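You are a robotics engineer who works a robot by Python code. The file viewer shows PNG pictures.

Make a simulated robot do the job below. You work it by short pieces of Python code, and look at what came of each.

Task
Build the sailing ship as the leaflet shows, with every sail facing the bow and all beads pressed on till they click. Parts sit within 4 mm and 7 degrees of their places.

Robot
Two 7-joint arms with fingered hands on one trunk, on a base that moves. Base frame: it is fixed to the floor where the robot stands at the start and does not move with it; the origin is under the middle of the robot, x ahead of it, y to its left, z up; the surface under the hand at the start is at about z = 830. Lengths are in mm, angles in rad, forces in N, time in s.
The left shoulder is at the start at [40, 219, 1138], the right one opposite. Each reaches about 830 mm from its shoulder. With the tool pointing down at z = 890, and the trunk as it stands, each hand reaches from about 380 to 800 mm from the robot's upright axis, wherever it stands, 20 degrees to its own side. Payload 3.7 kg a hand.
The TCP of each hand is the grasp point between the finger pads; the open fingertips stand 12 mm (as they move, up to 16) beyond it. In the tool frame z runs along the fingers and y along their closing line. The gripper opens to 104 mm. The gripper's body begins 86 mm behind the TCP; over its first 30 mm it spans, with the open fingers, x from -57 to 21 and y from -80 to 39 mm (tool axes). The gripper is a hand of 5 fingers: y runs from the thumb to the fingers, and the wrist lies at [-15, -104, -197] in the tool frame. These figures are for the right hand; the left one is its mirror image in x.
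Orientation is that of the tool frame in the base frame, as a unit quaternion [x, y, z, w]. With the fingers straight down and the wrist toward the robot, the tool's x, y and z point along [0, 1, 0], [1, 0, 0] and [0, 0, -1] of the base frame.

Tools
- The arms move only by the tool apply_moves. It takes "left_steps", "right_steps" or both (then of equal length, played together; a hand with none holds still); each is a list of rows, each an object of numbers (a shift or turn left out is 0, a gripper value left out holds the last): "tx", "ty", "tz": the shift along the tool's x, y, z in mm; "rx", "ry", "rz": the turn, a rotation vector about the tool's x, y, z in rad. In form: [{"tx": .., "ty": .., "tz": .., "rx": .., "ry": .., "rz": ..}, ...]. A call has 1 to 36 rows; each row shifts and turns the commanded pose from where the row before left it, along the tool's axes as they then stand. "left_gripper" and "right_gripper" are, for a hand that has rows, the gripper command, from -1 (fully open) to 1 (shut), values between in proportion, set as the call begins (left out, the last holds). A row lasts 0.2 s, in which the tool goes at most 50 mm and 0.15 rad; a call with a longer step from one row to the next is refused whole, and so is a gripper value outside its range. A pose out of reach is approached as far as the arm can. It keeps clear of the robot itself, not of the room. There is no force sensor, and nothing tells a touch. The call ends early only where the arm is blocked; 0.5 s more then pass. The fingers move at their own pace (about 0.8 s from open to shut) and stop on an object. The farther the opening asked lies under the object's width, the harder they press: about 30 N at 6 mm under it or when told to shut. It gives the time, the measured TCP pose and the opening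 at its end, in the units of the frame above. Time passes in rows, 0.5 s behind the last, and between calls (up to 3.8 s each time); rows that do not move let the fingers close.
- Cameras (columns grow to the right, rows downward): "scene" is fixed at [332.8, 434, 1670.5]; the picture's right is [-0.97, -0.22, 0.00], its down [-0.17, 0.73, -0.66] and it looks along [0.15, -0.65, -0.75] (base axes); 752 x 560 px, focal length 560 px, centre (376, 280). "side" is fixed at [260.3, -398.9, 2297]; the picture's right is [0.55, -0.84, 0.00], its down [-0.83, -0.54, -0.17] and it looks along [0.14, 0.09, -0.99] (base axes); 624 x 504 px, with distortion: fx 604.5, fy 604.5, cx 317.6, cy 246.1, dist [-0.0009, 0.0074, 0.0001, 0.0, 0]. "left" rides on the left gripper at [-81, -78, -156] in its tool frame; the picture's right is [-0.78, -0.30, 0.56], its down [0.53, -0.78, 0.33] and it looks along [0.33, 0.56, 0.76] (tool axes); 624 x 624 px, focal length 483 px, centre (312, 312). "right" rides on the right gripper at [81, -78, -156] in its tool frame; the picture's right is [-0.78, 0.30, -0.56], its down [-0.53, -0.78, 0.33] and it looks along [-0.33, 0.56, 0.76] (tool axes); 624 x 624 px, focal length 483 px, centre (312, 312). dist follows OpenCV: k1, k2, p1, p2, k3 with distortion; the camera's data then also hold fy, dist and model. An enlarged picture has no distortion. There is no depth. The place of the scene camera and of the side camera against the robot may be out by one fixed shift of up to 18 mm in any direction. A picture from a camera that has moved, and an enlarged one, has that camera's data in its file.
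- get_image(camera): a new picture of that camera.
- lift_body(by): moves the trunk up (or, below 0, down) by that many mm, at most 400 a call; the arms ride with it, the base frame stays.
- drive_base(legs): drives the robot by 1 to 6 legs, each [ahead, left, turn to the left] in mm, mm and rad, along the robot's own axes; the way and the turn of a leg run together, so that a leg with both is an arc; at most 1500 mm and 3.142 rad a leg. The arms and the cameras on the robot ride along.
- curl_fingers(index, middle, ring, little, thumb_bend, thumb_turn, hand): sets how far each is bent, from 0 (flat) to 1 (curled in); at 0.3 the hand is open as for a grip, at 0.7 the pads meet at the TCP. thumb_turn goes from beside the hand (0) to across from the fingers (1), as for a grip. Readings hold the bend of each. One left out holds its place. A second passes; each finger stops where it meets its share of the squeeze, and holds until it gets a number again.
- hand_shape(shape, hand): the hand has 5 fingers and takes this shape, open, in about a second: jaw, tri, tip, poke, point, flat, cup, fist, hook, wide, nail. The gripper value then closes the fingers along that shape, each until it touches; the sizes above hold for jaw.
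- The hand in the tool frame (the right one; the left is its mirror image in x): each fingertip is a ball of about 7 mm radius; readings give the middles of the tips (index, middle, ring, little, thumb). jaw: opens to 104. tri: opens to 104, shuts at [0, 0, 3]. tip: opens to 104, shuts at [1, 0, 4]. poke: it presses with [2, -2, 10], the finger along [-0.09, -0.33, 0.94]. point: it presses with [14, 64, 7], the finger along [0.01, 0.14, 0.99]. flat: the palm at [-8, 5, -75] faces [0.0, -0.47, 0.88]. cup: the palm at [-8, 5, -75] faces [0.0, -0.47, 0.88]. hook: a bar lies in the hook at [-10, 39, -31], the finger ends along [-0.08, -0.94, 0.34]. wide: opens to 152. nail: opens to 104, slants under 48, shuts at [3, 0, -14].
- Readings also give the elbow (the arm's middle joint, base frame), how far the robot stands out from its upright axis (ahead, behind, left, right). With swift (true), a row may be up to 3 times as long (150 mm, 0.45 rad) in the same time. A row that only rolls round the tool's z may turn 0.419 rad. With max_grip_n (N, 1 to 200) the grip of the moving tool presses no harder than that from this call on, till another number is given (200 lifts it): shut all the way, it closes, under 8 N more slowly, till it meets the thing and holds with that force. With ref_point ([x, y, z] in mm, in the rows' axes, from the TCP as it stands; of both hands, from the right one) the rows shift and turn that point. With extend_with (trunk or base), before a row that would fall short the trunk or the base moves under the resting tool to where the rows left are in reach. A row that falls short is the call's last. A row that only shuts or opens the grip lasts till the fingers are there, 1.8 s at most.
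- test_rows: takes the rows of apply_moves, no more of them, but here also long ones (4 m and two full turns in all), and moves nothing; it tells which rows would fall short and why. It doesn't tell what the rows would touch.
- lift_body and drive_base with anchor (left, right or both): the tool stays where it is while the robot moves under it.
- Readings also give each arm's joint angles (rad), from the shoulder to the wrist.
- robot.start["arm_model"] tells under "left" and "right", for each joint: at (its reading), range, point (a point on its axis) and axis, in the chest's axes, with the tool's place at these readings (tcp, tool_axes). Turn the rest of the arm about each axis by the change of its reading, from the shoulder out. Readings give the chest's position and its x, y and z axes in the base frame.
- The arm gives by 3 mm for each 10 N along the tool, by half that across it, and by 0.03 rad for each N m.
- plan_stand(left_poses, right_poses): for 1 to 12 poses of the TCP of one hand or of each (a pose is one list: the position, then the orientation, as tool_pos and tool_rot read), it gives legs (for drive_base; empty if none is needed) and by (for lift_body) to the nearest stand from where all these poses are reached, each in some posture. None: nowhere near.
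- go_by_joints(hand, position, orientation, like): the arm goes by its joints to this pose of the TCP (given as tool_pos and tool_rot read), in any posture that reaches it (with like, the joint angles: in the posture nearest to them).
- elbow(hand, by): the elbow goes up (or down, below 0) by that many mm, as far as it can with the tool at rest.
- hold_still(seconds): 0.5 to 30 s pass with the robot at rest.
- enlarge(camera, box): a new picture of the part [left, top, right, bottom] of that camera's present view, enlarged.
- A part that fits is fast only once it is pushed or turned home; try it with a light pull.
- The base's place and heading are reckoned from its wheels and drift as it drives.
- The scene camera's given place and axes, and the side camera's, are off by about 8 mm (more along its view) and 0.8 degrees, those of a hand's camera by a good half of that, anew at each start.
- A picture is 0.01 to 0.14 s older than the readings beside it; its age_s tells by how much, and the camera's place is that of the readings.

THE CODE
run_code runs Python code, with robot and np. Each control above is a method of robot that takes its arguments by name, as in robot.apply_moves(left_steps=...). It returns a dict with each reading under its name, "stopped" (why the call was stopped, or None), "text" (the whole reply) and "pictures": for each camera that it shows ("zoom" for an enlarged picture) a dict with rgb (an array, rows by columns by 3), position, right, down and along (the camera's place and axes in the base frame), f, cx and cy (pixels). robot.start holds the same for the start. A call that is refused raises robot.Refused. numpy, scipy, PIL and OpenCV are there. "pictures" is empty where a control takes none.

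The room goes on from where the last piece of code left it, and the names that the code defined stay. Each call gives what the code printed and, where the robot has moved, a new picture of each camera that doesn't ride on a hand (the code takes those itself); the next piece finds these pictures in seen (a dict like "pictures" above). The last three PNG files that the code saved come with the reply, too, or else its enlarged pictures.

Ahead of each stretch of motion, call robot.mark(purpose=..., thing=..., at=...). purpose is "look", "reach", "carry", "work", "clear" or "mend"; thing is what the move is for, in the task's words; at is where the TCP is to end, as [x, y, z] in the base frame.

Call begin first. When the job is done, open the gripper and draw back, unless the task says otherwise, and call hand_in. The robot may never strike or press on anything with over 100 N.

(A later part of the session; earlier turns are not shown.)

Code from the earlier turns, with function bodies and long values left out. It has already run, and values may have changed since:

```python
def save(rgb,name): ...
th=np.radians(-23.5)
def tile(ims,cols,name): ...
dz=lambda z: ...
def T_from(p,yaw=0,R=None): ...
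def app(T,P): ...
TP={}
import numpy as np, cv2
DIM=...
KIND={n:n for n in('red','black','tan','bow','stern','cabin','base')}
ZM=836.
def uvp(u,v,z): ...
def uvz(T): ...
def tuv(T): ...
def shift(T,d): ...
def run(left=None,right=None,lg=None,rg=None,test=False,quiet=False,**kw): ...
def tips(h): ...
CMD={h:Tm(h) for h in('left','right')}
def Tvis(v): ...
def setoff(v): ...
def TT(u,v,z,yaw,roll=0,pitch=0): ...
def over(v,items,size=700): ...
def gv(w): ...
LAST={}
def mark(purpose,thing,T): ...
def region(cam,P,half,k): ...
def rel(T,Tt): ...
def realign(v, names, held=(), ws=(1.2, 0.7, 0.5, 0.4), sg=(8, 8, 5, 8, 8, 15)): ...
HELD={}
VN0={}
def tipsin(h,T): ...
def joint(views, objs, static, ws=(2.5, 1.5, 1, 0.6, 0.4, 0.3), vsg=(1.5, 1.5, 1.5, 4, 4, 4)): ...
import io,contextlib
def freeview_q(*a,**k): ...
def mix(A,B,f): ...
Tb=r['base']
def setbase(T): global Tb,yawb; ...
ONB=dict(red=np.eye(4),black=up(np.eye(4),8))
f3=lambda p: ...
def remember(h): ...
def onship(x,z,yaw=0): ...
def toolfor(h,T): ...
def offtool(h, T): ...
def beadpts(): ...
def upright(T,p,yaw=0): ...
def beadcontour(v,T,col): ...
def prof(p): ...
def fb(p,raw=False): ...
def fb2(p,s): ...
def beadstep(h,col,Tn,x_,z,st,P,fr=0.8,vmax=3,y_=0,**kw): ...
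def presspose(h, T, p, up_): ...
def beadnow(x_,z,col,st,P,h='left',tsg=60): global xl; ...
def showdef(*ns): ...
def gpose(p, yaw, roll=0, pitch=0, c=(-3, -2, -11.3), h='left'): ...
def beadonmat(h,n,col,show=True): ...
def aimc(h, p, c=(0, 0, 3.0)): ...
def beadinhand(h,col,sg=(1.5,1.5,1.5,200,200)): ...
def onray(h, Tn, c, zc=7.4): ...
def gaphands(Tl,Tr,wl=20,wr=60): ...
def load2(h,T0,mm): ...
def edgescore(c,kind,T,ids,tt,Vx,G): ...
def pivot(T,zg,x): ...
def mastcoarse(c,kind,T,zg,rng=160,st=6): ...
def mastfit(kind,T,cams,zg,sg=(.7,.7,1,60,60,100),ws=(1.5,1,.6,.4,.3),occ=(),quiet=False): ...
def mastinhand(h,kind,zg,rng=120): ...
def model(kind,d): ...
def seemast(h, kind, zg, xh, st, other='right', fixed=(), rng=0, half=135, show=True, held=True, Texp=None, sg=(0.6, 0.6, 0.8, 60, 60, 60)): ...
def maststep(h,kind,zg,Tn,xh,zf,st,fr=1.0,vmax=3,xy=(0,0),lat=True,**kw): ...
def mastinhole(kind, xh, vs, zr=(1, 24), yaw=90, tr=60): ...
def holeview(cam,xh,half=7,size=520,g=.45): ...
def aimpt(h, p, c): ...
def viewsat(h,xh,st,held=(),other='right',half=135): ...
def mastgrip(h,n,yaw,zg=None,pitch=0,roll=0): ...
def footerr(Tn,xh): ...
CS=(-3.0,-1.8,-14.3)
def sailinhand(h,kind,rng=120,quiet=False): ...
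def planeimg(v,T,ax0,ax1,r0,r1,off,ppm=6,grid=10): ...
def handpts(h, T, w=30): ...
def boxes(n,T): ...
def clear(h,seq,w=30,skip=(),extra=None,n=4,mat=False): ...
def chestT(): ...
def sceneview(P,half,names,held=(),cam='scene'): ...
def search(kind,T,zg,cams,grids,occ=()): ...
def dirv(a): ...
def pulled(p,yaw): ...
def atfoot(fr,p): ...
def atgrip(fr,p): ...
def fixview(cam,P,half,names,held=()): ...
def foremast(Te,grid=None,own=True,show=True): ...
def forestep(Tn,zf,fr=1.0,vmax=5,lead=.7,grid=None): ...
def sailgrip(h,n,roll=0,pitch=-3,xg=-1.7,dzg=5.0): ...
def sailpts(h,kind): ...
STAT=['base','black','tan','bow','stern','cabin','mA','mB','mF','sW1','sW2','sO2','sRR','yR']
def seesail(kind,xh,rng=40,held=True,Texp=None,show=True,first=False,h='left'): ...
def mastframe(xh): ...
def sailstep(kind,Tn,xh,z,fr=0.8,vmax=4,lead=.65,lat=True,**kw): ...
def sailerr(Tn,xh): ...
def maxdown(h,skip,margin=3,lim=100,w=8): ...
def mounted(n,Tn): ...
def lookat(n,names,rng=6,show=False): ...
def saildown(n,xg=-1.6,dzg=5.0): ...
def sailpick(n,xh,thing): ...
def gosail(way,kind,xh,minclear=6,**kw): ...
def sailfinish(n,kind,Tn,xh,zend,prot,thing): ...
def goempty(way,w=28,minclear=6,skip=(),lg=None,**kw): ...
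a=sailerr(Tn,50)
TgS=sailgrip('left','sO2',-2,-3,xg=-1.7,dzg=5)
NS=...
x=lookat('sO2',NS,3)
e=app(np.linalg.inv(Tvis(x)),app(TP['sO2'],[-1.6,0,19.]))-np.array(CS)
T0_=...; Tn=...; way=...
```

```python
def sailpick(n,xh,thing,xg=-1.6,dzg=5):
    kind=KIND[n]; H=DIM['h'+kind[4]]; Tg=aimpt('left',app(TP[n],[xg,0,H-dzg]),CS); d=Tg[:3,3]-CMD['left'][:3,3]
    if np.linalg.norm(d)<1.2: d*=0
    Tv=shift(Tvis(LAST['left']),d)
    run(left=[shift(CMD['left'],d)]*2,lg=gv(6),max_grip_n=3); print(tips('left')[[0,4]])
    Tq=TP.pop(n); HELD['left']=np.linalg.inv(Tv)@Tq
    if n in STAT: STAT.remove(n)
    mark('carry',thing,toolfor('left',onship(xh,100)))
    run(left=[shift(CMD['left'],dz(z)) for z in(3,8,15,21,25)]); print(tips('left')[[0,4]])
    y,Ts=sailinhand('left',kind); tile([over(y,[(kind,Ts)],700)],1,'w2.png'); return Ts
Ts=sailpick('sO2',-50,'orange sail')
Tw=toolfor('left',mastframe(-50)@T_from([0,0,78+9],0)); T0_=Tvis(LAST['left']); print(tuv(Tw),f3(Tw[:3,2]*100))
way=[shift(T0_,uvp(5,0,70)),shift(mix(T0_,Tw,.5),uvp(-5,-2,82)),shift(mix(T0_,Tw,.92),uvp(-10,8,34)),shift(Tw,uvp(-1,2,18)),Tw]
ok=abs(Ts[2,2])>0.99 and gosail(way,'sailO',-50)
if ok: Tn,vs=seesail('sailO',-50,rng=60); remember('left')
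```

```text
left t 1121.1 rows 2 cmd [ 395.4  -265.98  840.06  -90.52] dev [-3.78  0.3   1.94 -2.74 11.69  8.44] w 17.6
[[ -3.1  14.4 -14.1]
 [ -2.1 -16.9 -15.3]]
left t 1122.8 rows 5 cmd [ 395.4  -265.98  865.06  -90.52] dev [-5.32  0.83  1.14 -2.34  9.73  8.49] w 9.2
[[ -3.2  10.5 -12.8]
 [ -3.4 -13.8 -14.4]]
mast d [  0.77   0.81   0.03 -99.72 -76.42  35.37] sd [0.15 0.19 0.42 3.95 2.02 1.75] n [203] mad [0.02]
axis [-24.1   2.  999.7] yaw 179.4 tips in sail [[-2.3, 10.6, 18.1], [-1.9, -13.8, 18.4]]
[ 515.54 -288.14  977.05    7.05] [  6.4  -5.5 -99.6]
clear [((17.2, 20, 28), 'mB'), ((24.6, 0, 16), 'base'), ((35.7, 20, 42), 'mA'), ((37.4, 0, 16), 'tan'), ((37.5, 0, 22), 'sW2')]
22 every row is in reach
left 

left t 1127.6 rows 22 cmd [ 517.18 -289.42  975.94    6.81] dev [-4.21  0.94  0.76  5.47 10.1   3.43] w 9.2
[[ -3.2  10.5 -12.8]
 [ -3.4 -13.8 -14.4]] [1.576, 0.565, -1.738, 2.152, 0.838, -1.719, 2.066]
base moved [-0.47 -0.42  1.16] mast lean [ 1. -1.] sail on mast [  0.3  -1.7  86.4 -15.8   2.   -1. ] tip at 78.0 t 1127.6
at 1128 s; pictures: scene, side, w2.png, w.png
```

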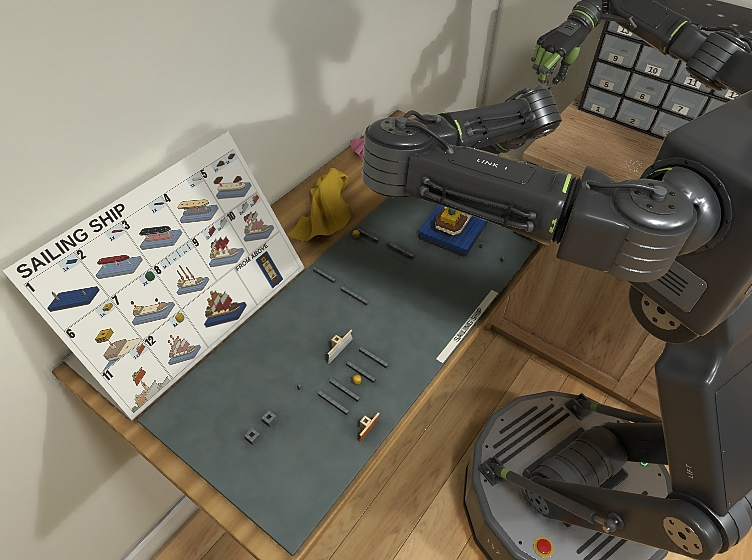

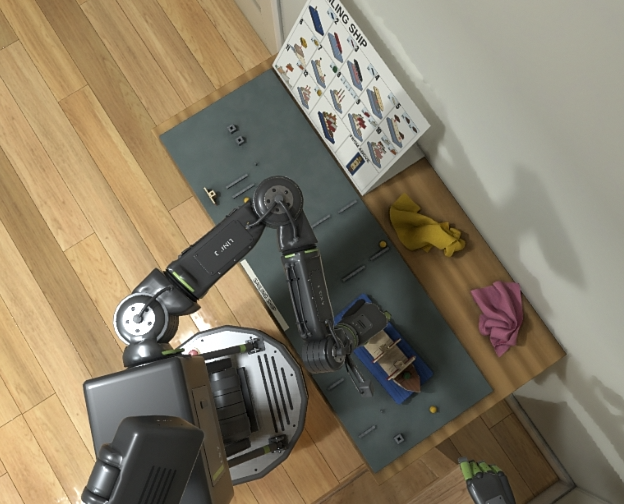

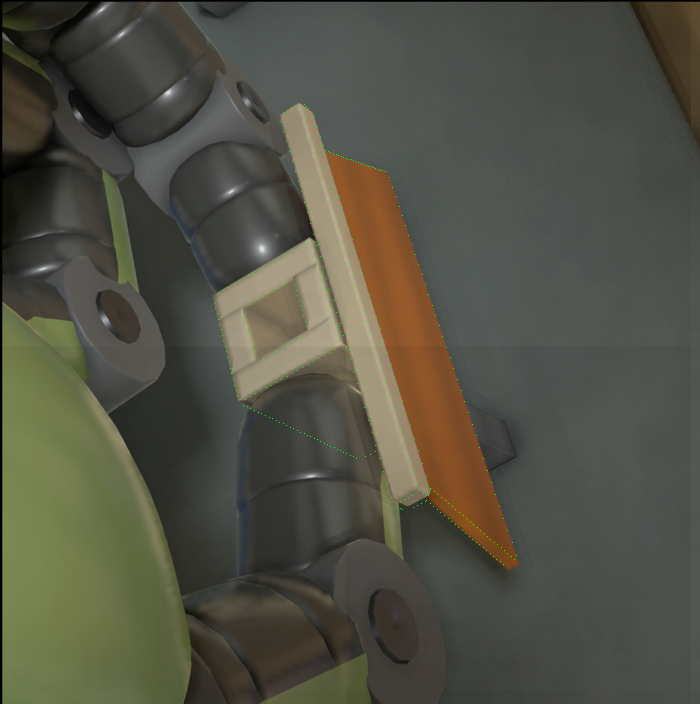

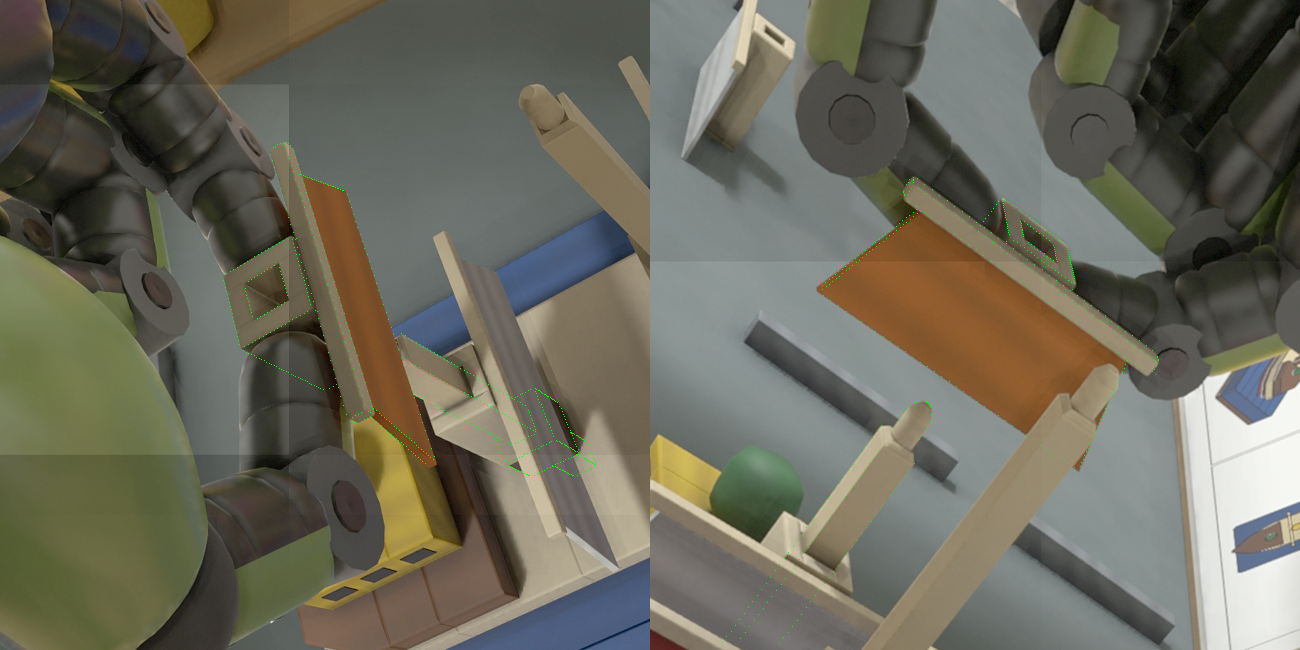

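```python
mark('work','orange sail',shift(CMD['left'],dz(-40)))
Tn,vs=sailstep('sailO',Tn,-50,66.0,vmax=3.2,lead=.8,rng=40)
a=sailerr(Tn,-50); print(tipsin('left',Tn)[[0,1,4]].round(1))
if np.abs(a[:2]).max()<0.9 and abs(a[2]-66)<2 and np.abs(a[3:5]).max()<50: Tn,vs=sailfinish('sO2','sailO',Tn,-50,45.8,30,'orange sail')
```

```text
left t 1129.4 rows 8 cmd [ 518.85 -288.86  955.58    6.86] dev [-5.6   0.5   0.42  6.83 12.96  3.04] w 9.2
base moved [-0.17 -0.33 -0.29] mast lean [ 3. -1.] sail on mast [ 0.4 -0.3 67.3 -6.3 -0.2 -2.8] tip at 78.0 t 1129.4
[[ -2.4  10.6  17.9]
 [-16.6  -7.   55.6]
 [ -2.1 -13.7  17.8]]
down 20.5 then slides 1.0
left t 1130.9 rows 6 cmd [ 518.85 -288.86  935.13    6.86] dev [-4.72  0.99  1.67  3.11 10.49  2.95] w 9.2
[[ -3.2  10.5 -12.8]
 [ -3.4 -13.8 -14.4]]
left t 1132.2 rows 1 cmd [ 518.85 -288.86  935.13    6.86] dev [-4.72  0.99  1.57  3.11 10.49  2.95] w 30.1
[[ -1.4  22.3 -14.4]
 [ -2.7 -23.  -15.4]]
base moved [-0.18 -0.17 -0.24] mast lean [ 0. -0.] sail on mast [  0.   -0.3  45.8   1.2  -2.3 -12.5] tip at 78.0 t 1132.2
at 1132 s; pictures: scene, side, w.png
```

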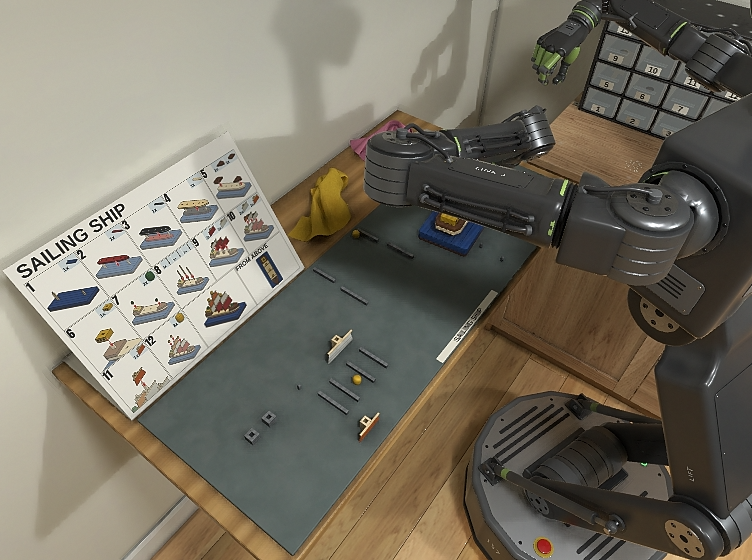

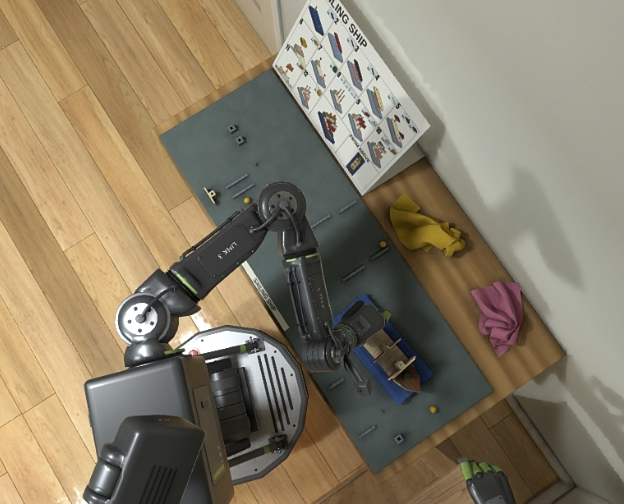

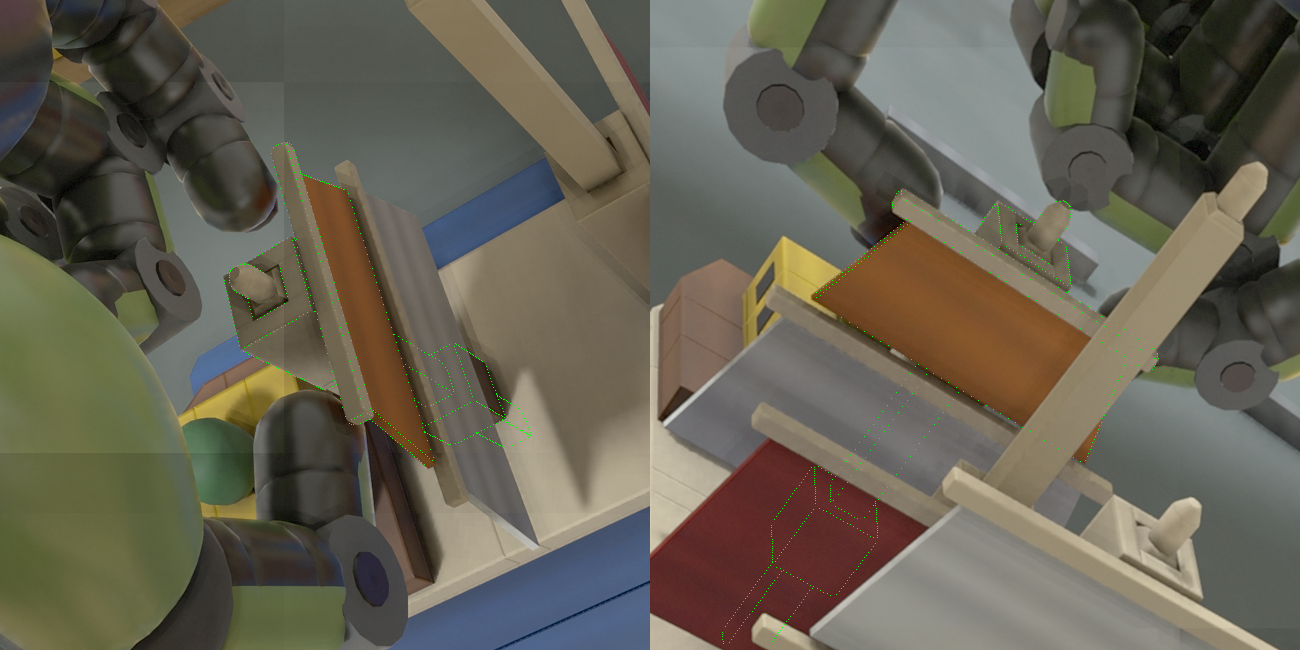

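```python
mounted('sO2',Tn)
TgS=sailgrip('left','sWL',-3,-3,xg=-1.7,dzg=5); T0_=Tvis(LAST['left']); aft=-Tb[:3,0]
way=[shift(T0_,aft*2+dz(16)),shift(T0_,aft*8+dz(45)),TT(565,-170,985,-22,-3,-3),TT(570,-20,960,-62,-3,-3),shift(TgS,uvp(6,-12,62)),shift(TgS,uvp(0,0,26))]
mark('reach','white sail',TgS)
if goempty(way,rnd=10,vmax=44,acc=10):
    NS=['sWL','yL','yM']
    x=lookat('sWL',NS,show=True); remember('left'); saildown('sWL',-1.6,5)
    x=lookat('sWL',NS,3); e=app(np.linalg.inv(Tvis(x)),app(TP['sWL'],[-1.6,0,27.]))-np.array(CS); print('off',e.round(2))
```

```text
clear [((13.3, 17, 8), 'sWL'), ((40.1, 0, 7), 'mB'), ((42.9, 0, 8), 'sO2'), ((62.5, 0, 8), 'sW2'), ((64.3, 0, 8), 'gM')]
21 every row is in reach
left 
gap 210.4

left t 1136.9 rows 21 cmd [528.76 101.58 876.19 -90.68] dev [-8.13  2.88  0.81 -4.86  7.19  7.96] w 29.3
[[ -1.7  22.1 -14. ]
 [ -2.7 -23.  -15.4]] [1.426, 1.564, -1.902, 1.417, 2.429, -1.154, -1.738]
  left vn [-0.55  1.13 -0.33 -2.27 -0.68 -1.91] n 252 mad 0.034
sWL shift [ 0.01 -0.02  0.01 -1.14]
tool [523.91 106.11 876.53 -90.09] tips in sWL [[-3.3, 22.1, 54.5], [-2.2, -23.0, 53.4]]
move [ -0.3  -1.8 -26.5]
clear [((55.3, 0, 7), 'yL'), ((114.3, 0, 11), 'kmB'), ((127.6, 0, 9), 'sOL')]
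left t 1139.0 rows 6 cmd [528.44  99.77 849.64 -90.68] dev [-7.86  1.29  0.66 -4.86  7.19  7.96] w 29.3
  left vn [-1.66  0.94  0.35 -3.48  2.22 -2.17] n 269 mad 0.049
sWL shift [-0.01 -0.01 -0.01  0.62]
tool [522.94 102.83 850.2  -90.07] tips in sWL [[-2.4, 25.4, 28.1], [-1.2, -19.7, 27.2]]
off [ 0.64 -1.53  0.12]
at 1139 s; pictures: scene, side, w.png
```

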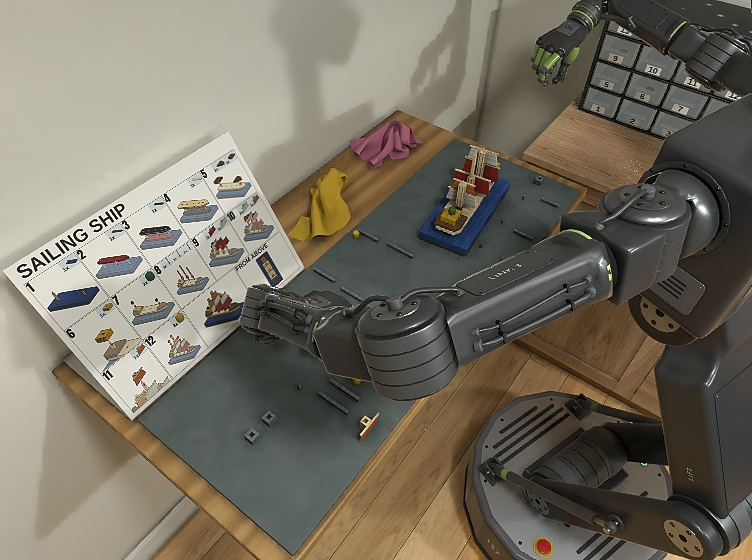

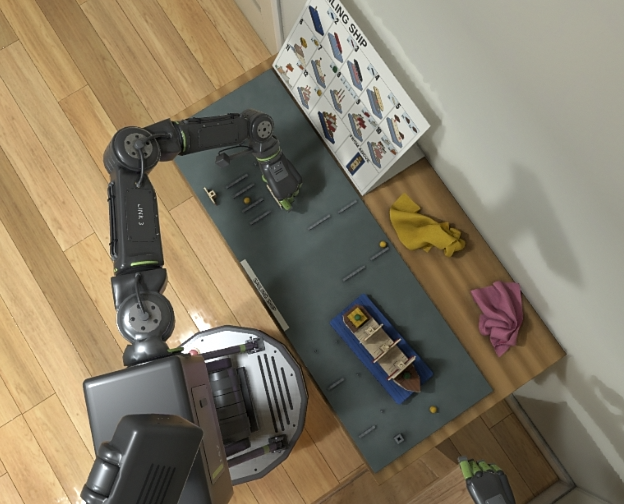

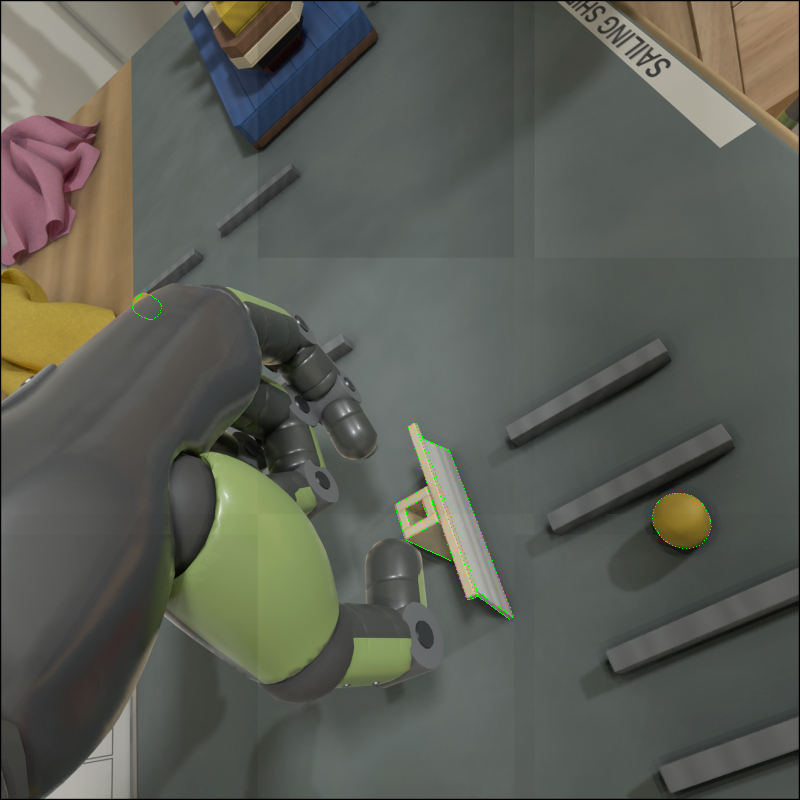

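```python
xb=freeview_q('left',TP['yL'][:3,3]+np.array(uvp(15,0,0)),130,4,['sWL','yL'],rng=2,vn0=LAST['left']['vn'])
Tmat=T_from(uvp(0,0,0),th); save(planeimg(xb,Tmat,0,1,(400,520),(60,220),ZM+8,ppm=5),'w3.png')
def sailpick(n,xh,thing,xg=-1.6,dzg=5):
    kind=KIND[n]; H=DIM['h'+kind[4]]; Tg=aimpt('left',app(TP[n],[xg,0,H-dzg]),CS); d=Tg[:3,3]-CMD['left'][:3,3]
    if np.linalg.norm(d)<1.2: d*=0
    Tv=shift(Tvis(LAST['left']),d)
    run(left=[shift(CMD['left'],d)]*(6 if d.any() else 2),lg=gv(6),max_grip_n=3); print(tips('left')[[0,4]])
    Tq=TP.pop(n); HELD['left']=np.linalg.inv(Tv)@Tq
    if n in STAT: STAT.remove(n)
    mark('carry',thing,toolfor('left',onship(xh,100)))
    run(left=[shift(CMD['left'],dz(z)) for z in(3,8,15,21,25)]); print(tips('left')[[0,4]])
    y,Ts=sailinhand('left',kind); return Ts
Ts=sailpick('sWL',0,'white sail')
Tw=toolfor('left',mastframe(0)@T_from([0,0,117+9],0)); T0_=Tvis(LAST['left']); print(tuv(Tw),f3(Tw[:3,2]*100))
way=[shift(T0_,uvp(6,-8,50)),TT(572,-30,985,-60,-3,-3),TT(575,-185,1045,-22,-3,-3),shift(Tw,uvp(4,14,24)),Tw]
ok=abs(Ts[2,2])>0.99 and gosail(way,'sailW',0,vmax=42)
if ok: Tn,vs=seesail('sailW',0,rng=60); remember('left')
```

```text
left t 1140.7 rows 6 cmd [529.08 101.29 849.4  -90.68] dev [-7.54  0.84  0.7  -4.86  7.19  7.96] w 10.1
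[[ -2.4   9.9 -13.8]
 [ -3.1 -14.3 -14.9]]
left t 1142.2 rows 5 cmd [529.08 101.29 874.4  -90.68] dev [-8.    0.64  0.8  -2.93  7.52  5.95] w 9.8
[[ -3.   11.5 -14.4]
 [ -3.1 -14.3 -14.9]]
mast d [ -0.19   0.33   0.03 -10.13 -12.33  -3.41] sd [0.14 0.17 0.3  2.48 1.54 1.39] n [269] mad [0.032]
axis [  9.  -28.3 999.6] yaw 179.4 tips in sail [[-1.5, 11.9, 28.2], [-1.2, -13.9, 26.5]]
[ 521.46 -338.02 1024.87    7.14] [  8.5  -3.4 -99.6]
clear [((16.3, 20, 40), 'mA'), ((48.0, 0, 31), 'yL'), ((58.6, 20, 40), 'mF'), ((62.1, 20, 40), 'sW1'), ((67.3, 20, 29), 'mB')]
23 every row is in reach
left 

left t 1147.8 rows 23 cmd [ 522.74 -339.09 1024.3     6.9 ] dev [-3.32  1.18  0.4   0.4  14.9   6.25] w 9.8
[[ -3.   11.5 -14.4]
 [ -3.1 -14.3 -14.9]] [1.67, 0.407, -1.656, 2.005, 0.969, -1.785, 2.019]
base moved [-0.31  0.2   0.32] mast lean [-3.  2.] sail on mast [ -0.5  -2.2 125.4 -14.2  -1.6   2.3] tip at 117.0 t 1147.8
at 1148 s; pictures: scene, side, w3.png, w.png
```

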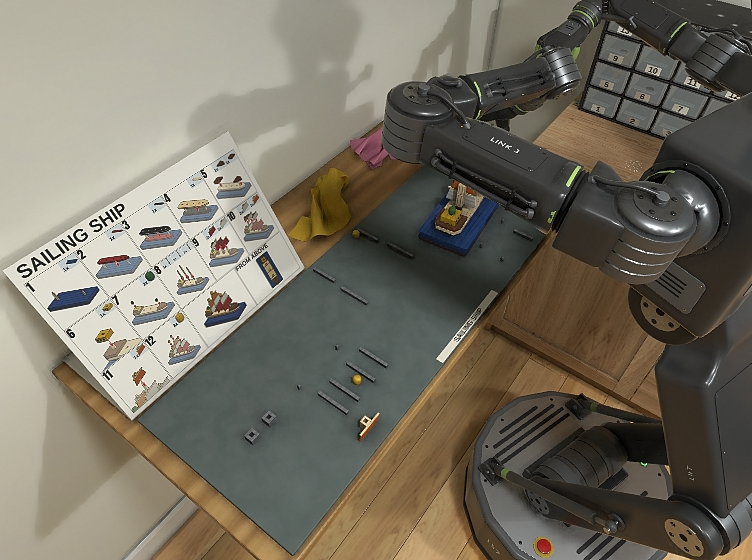

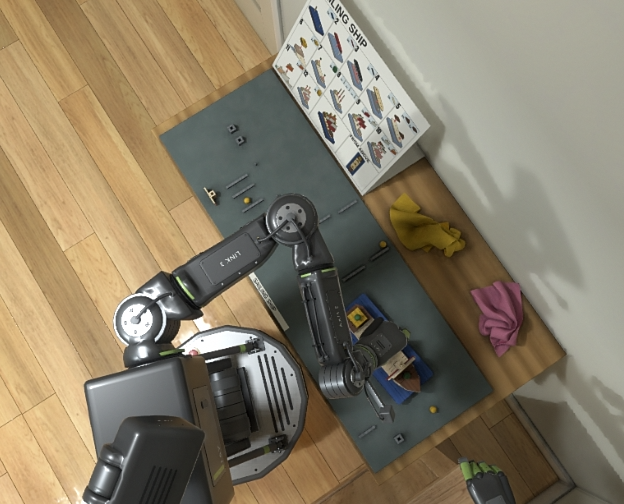

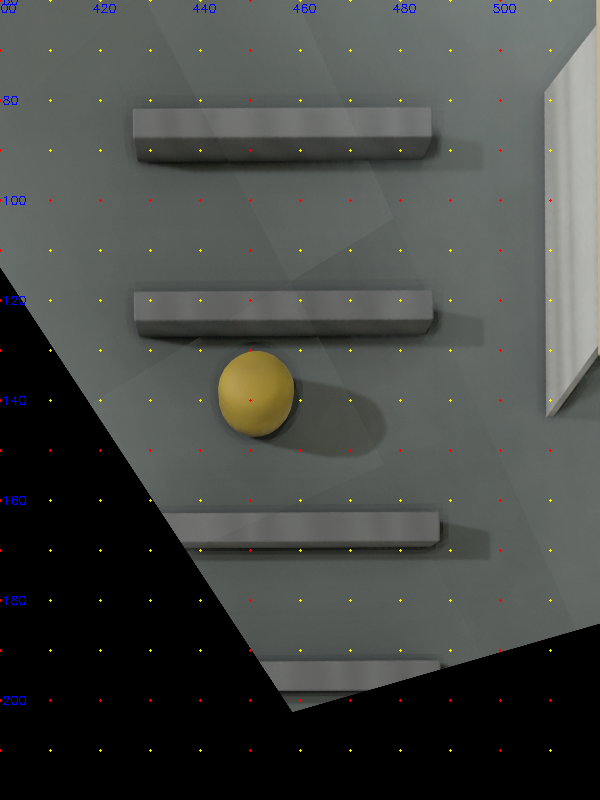

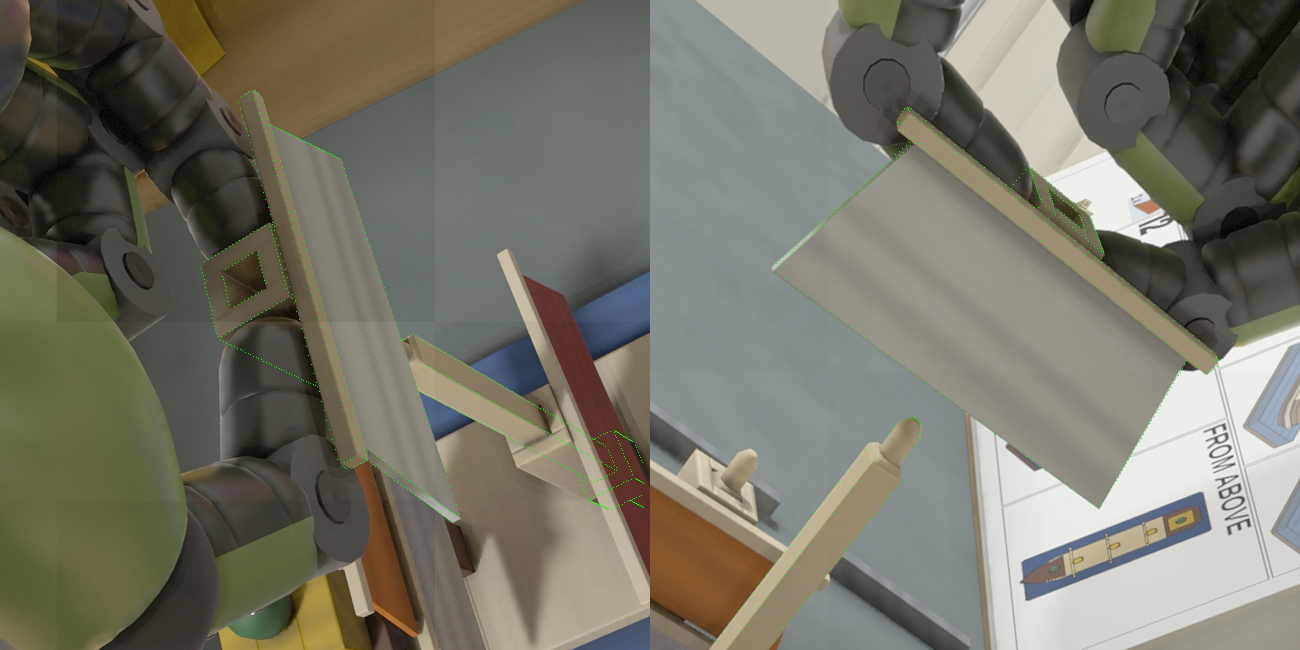

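```python
mark('work','white sail',shift(CMD['left'],dz(-71)))
Tn,vs=sailstep('sailW',Tn,0,104.0,vmax=3.3,lead=.82,rng=40)
a=sailerr(Tn,0); print(tipsin('left',Tn)[[0,1,4]].round(1))
if np.abs(a[:2]).max()<0.9 and abs(a[2]-104)<2 and np.abs(a[3:5]).max()<50: Tn,vs=sailfinish('sWL','sailW',Tn,0,53.7,42,'white sail')
```

```text
left t 1149.7 rows 8 cmd [ 524.79 -339.45 1002.94    6.78] dev [-3.33  1.12 -0.94 -0.15 13.3   6.81] w 9.8
base moved [-0.2  -0.27  0.55] mast lean [-1.  5.] sail on mast [  0.5   0.2 105.2   0.6  -2.5   2.2] tip at 117.0 t 1149.7
[[ -1.5  11.9  28.3]
 [-15.2  -6.7  64. ]
 [ -1.3 -13.9  26.4]]
down 50.5 then slides 1.0
left t 1152.2 rows 11 cmd [ 524.79 -339.45  952.46    6.78] dev [-3.88  0.88 -0.86 -0.15 13.3   6.81] w 9.8
[[ -3.   11.5 -14.4]
 [ -3.1 -14.3 -14.9]]
left t 1153.5 rows 1 cmd [ 524.79 -339.45  952.46    6.78] dev [-3.7   0.96 -0.56 -1.15 11.57  6.79] w 28.8
[[ -2.   22.2 -14.3]
 [ -2.4 -21.6 -15. ]]
base moved [ 0.09 -0.01 -1.05] mast lean [-2.  3.] sail on mast [-0.3 -0.  53.   1.9 -0.3  7.3] tip at 117.0 t 1153.5
at 1154 s; pictures: scene, side, w.png
```

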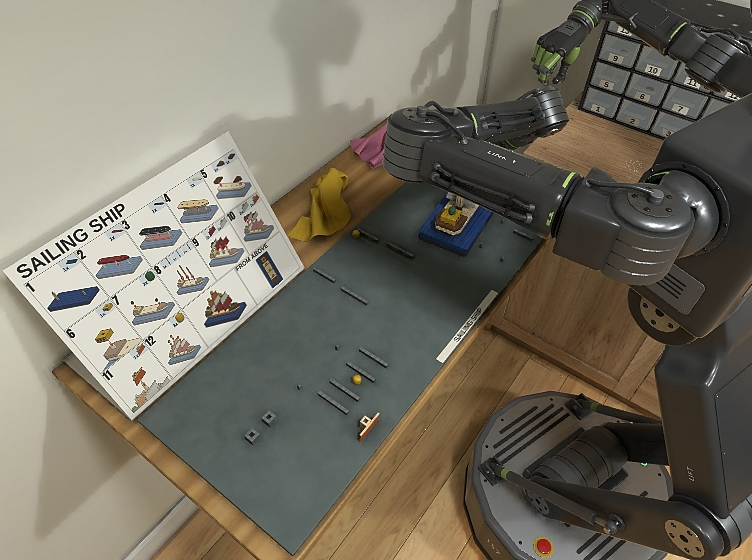

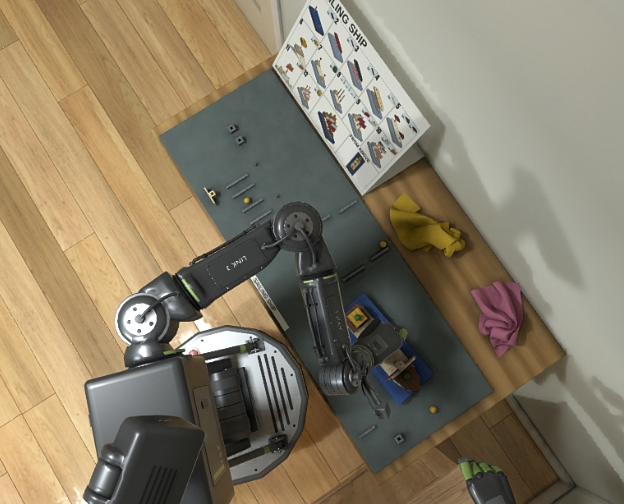

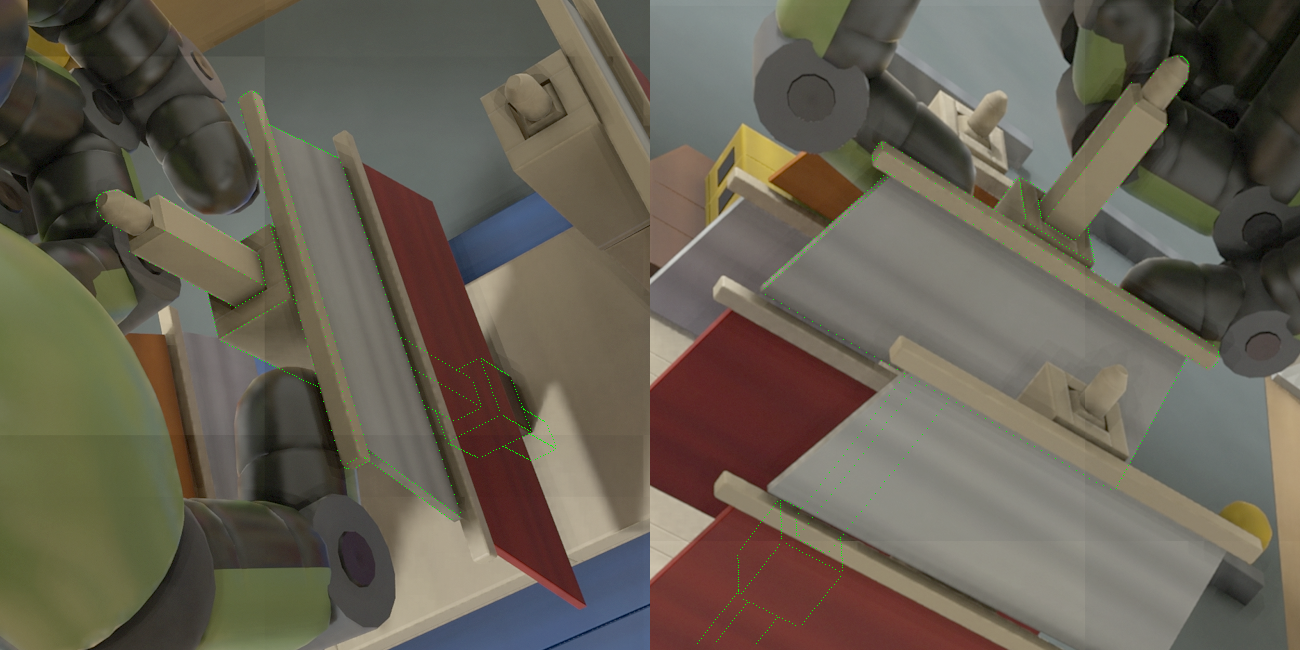

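```python
mounted('sWL',Tn)
TgS=sailgrip('left','sOL',-2,-3,xg=-1.7,dzg=5); T0_=Tvis(LAST['left']); aft=-Tb[:3,0]
way=[shift(T0_,aft*2+dz(14)),shift(T0_,aft*3+dz(62)),TT(560,-180,1010,-20,-3,-3),TT(545,10,965,-55,-3,-3),shift(TgS,uvp(35,-35,72)),shift(TgS,uvp(2,-2,45)),shift(TgS,uvp(0,0,26))]
mark('reach','orange sail',TgS)
if goempty(way,rnd=10,vmax=46,acc=10):
    NS=['sOL','yL']
    x=lookat('sOL',NS,rng=8,show=True); remember('left'); saildown('sOL',-1.6,5)
    x=lookat('sOL',NS,3); e=app(np.linalg.inv(Tvis(x)),app(TP['sOL'],[-1.6,0,19.]))-np.array(CS); print('off',e.round(2))
```

```text
clear [((13.3, 18, 8), 'sOL'), ((28.5, 0, 8), 'mA'), ((49.4, 18, 15), 'yL'), ((51.2, 0, 8), 'sWL'), ((57.1, 1, 8), 'mB')]
22 every row is in reach
left 
gap 164.7

left t 1158.9 rows 22 cmd [398.14 191.63 867.8  -90.73] dev [-7.4   0.63  0.8   0.23 12.6  10.  ] w 28.8
[[ -2.   22.2 -14.3]
 [ -2.4 -21.6 -15. ]] [1.698, 2.009, -2.112, 1.578, 2.227, -1.323, -1.878]
  left vn [-0.56  3.07  0.87 -5.55  1.3  -3.01] n 178 mad 0.031
sOL shift [ 0.    0.01  0.   -0.62]
tool [392.58 193.14 869.68 -89.98] tips in sOL [[-3.1, 24.9, 47.8], [-2.5, -18.9, 46.4]]
move [ -0.4   1.  -27.7]
clear [((31.3, 0, 15), 'yL'), ((100.1, 0, 19), 'kmB'), ((126.2, 0, 24), 'kmA')]
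left t 1160.4 rows 6 cmd [397.78 192.59 840.13 -90.73] dev [-8.68  0.7   2.17  0.21 12.54  8.05] w 28.8
  left vn [-1.27  0.84 -0.33  1.93  9.64  2.82] n 133 mad 0.05
sOL shift [-0.01  0.    0.01  1.32]
tool [390.99 193.7  842.03 -90.64] tips in sOL [[-1.3, 24.4, 20.1], [-1.2, -19.4, 18.8]]
off [ 1.16 -0.42 -0.03]
at 1161 s; pictures: scene, side, w.png
```

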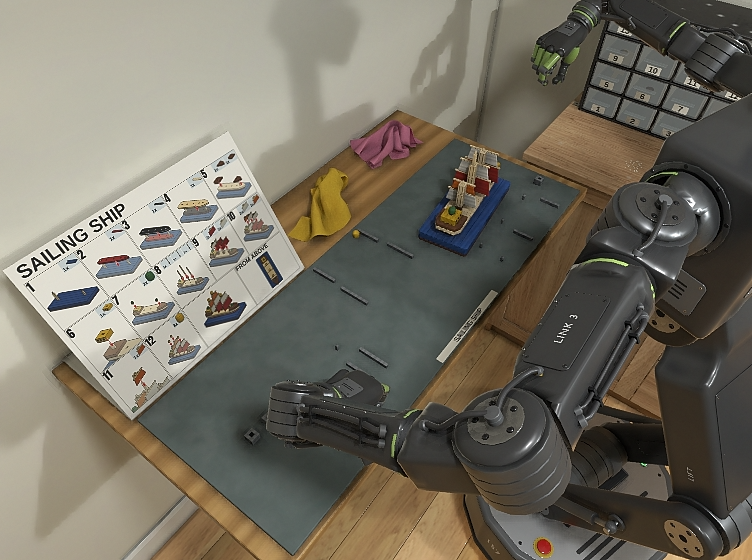

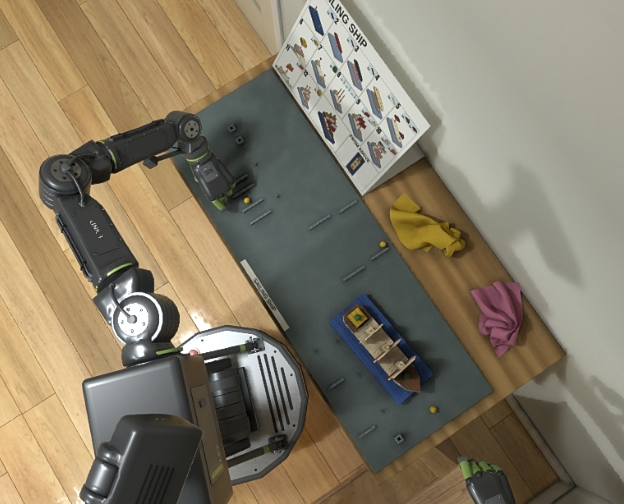

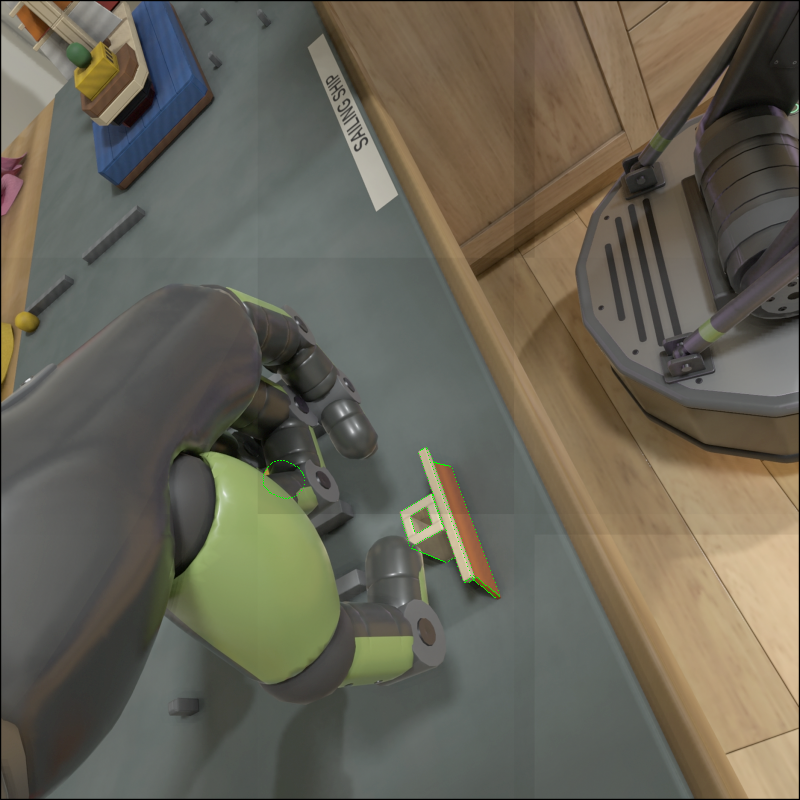

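```python
def reanchor(cams=('scene','side'),verbose=True):
    st=[n for n in STAT]; vs=[]
    for c in cams:
        y=region(c,app(Tb,[0,0,50.]),160,6); y['vn']=VN0[c].copy()
        with contextlib.redirect_stdout(io.StringIO()): realign(y,st+['kmF','yM'] if 'yM' in TP else st+['kmF'],sg=(.5,.5,.5,.5,.5,.5))
        vs.append(y)
    vs.append(freeview_q('right',app(Tb,[20,0,50.]),190,6,st+['kmF'],rng=2,vn0=LAST['right']['vn']))
    objs=dict(base=['base',Tb,(1,1,.05,.3,.3,8),None])
    for n in st:
        if n in ONB: objs[n]=[KIND[n],ONB[n],(.15,.15,.4,8,8,20) if KIND[n][:4]=='mast' else (.5,.5,.7,10,10,40) if KIND[n][:4]=='sail' else (.1,.1,.05,1,1,2),'base']
    with contextlib.redirect_stdout(io.StringIO()): q=joint(vs,objs,[n for n in st if n!='base' and n not in ONB]+['kmF'],ws=(1.5,1,.6,.4,.3))
    print('base moved',rel(q['base'],Tb)[[0,1,5]].round(2),uvz(q['base']))
    for n in st:
        if n in ONB and KIND[n][:4] in('mast','sail'):
            ONB[n]=np.linalg.inv(q['base'])@q[n]
            if verbose: print(n,ONB[n][:3,3].round(2),'lean',(ONB[n][:2,2]*1000).round(),'yaw',round(np.degrees(np.arctan2(ONB[n][1,0],ONB[n][0,0])),1))
    setbase(q['base']); LAST['right']=vs[-1]; setoff(vs[-1]); return vs
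print({n:ONB[n][:3,3].round(2).tolist() for n in('mA','mB','mF')})
for n,xh in(('mA',0),('mB',-50),('mF',50)): ONB[n][:3,3]=[xh,0,24.0]
setbase(Tb); vs=reanchor()
```

```text
{'mA': [0.46, -0.15, 25.02], 'mB': [-49.8, -0.01, 24.06], 'mF': [50.14, 0.1, 24.12]}
base moved [0.85 1.67 1.22] [ 521.61 -342.08  861.3   -83.49]
mA [ 0.09 -0.01 25.39] lean [1. 1.] yaw 90.4
mB [-49.97  -0.07  24.33] lean [3. 1.] yaw 90.1
mF [50.1   0.04 24.34] lean [-2.  2.] yaw 89.7
sRL [50.47 -0.2  38.04] lean [0. 1.] yaw -0.3
sW2 [-49.64  -0.12  38.09] lean [2. 1.] yaw -0.1
sRR [ 0.59 -0.01 38.05] lean [-1.  2.] yaw 0.1
sW1 [49.93  0.06 78.25] lean [-4.  1.] yaw 0.9
sO2 [-49.79  -0.39  70.14] lean [0. 1.] yaw -0.5
sWL [-0.02 -0.03 78.23] lean [-1.  1.] yaw 0.5
at 1161 s; pictures: 7932_zoom.png, 7933_zoom.png, 7934_zoom.png
```

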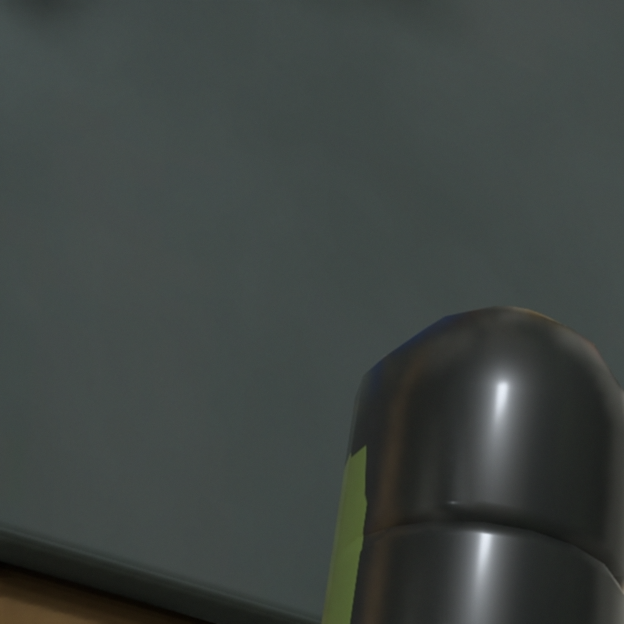

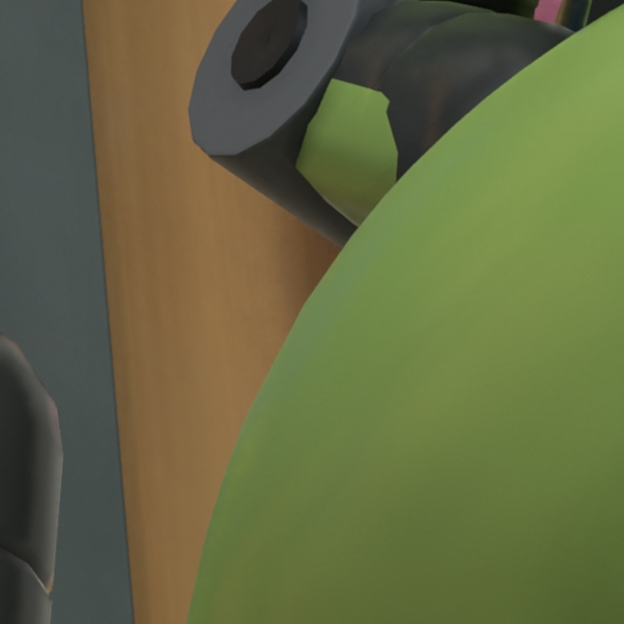

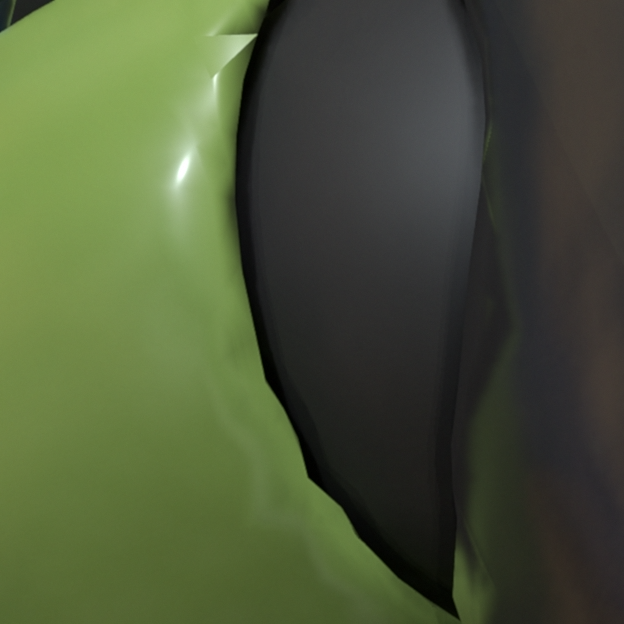

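```python
showdef('sailpick','gosail','seesail','sailstep','sailfinish','mounted','sailerr')
```

```text
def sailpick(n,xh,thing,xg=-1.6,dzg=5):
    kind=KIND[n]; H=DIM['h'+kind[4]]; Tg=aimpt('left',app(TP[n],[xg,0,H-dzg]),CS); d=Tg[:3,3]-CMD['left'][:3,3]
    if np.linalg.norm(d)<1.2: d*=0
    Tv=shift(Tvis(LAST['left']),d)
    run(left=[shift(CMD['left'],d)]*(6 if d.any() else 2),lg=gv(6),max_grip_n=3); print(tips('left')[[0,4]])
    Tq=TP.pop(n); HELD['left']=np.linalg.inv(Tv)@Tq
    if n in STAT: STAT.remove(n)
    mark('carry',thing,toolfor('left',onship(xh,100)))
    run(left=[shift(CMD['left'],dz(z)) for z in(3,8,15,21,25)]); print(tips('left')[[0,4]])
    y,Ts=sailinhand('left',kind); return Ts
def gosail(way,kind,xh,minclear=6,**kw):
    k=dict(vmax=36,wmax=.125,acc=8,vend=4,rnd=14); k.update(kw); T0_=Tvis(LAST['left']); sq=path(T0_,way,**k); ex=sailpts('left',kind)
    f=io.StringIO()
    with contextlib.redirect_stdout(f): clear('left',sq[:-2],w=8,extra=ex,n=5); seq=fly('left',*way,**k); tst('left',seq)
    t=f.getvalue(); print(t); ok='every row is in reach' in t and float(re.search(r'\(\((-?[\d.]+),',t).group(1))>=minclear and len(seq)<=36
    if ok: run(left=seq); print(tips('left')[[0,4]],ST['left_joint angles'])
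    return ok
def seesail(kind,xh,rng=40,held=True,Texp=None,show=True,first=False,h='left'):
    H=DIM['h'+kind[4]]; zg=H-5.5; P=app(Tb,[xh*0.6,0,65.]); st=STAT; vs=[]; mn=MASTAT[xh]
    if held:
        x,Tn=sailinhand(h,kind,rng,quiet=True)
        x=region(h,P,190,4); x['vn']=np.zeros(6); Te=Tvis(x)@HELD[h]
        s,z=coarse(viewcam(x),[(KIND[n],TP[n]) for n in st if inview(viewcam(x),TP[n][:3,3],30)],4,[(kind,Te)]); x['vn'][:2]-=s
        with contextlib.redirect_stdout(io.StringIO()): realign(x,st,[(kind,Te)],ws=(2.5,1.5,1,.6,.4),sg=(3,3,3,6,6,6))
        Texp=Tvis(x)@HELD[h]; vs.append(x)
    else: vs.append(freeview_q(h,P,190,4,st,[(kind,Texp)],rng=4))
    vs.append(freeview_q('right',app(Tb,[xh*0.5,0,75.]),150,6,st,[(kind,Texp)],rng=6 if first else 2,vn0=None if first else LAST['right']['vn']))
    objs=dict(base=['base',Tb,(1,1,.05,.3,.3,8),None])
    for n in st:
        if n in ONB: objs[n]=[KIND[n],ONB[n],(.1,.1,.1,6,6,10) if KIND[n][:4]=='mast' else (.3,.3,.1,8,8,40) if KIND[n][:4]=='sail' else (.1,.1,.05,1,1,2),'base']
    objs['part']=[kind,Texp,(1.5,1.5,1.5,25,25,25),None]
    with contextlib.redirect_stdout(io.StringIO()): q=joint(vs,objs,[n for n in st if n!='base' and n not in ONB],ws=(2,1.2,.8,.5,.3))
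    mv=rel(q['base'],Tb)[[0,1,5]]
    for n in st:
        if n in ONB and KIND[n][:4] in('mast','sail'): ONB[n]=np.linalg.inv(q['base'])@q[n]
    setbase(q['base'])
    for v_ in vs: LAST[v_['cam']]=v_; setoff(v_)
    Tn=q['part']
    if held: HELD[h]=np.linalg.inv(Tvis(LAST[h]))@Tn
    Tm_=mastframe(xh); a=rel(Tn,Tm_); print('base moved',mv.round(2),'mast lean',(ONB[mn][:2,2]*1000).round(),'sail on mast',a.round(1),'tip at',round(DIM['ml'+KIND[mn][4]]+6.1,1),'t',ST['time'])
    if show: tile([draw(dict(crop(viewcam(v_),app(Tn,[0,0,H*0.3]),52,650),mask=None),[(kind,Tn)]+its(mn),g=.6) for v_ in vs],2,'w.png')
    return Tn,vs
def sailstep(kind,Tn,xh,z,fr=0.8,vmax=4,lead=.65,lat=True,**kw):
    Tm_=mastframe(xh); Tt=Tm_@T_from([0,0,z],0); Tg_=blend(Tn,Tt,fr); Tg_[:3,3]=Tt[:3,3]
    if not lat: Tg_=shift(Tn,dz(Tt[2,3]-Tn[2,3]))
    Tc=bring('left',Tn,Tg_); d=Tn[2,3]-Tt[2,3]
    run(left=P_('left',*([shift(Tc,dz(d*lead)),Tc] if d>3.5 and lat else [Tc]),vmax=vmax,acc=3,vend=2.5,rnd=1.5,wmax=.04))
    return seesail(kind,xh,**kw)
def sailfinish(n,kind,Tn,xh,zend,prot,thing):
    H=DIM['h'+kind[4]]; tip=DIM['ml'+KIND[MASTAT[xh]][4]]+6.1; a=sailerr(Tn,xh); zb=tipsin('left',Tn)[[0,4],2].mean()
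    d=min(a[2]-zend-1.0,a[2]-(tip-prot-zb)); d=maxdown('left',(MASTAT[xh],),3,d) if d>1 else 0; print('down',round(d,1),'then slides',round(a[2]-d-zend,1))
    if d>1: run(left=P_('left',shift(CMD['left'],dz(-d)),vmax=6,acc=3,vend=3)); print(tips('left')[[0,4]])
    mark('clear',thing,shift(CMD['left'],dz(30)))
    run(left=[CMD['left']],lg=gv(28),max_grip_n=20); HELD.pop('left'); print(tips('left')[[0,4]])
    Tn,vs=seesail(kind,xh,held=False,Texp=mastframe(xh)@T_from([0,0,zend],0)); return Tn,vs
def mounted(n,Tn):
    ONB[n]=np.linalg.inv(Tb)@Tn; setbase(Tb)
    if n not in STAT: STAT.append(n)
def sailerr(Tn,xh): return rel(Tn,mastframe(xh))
at 1161 s; pictures: none, as the robot has not moved
```

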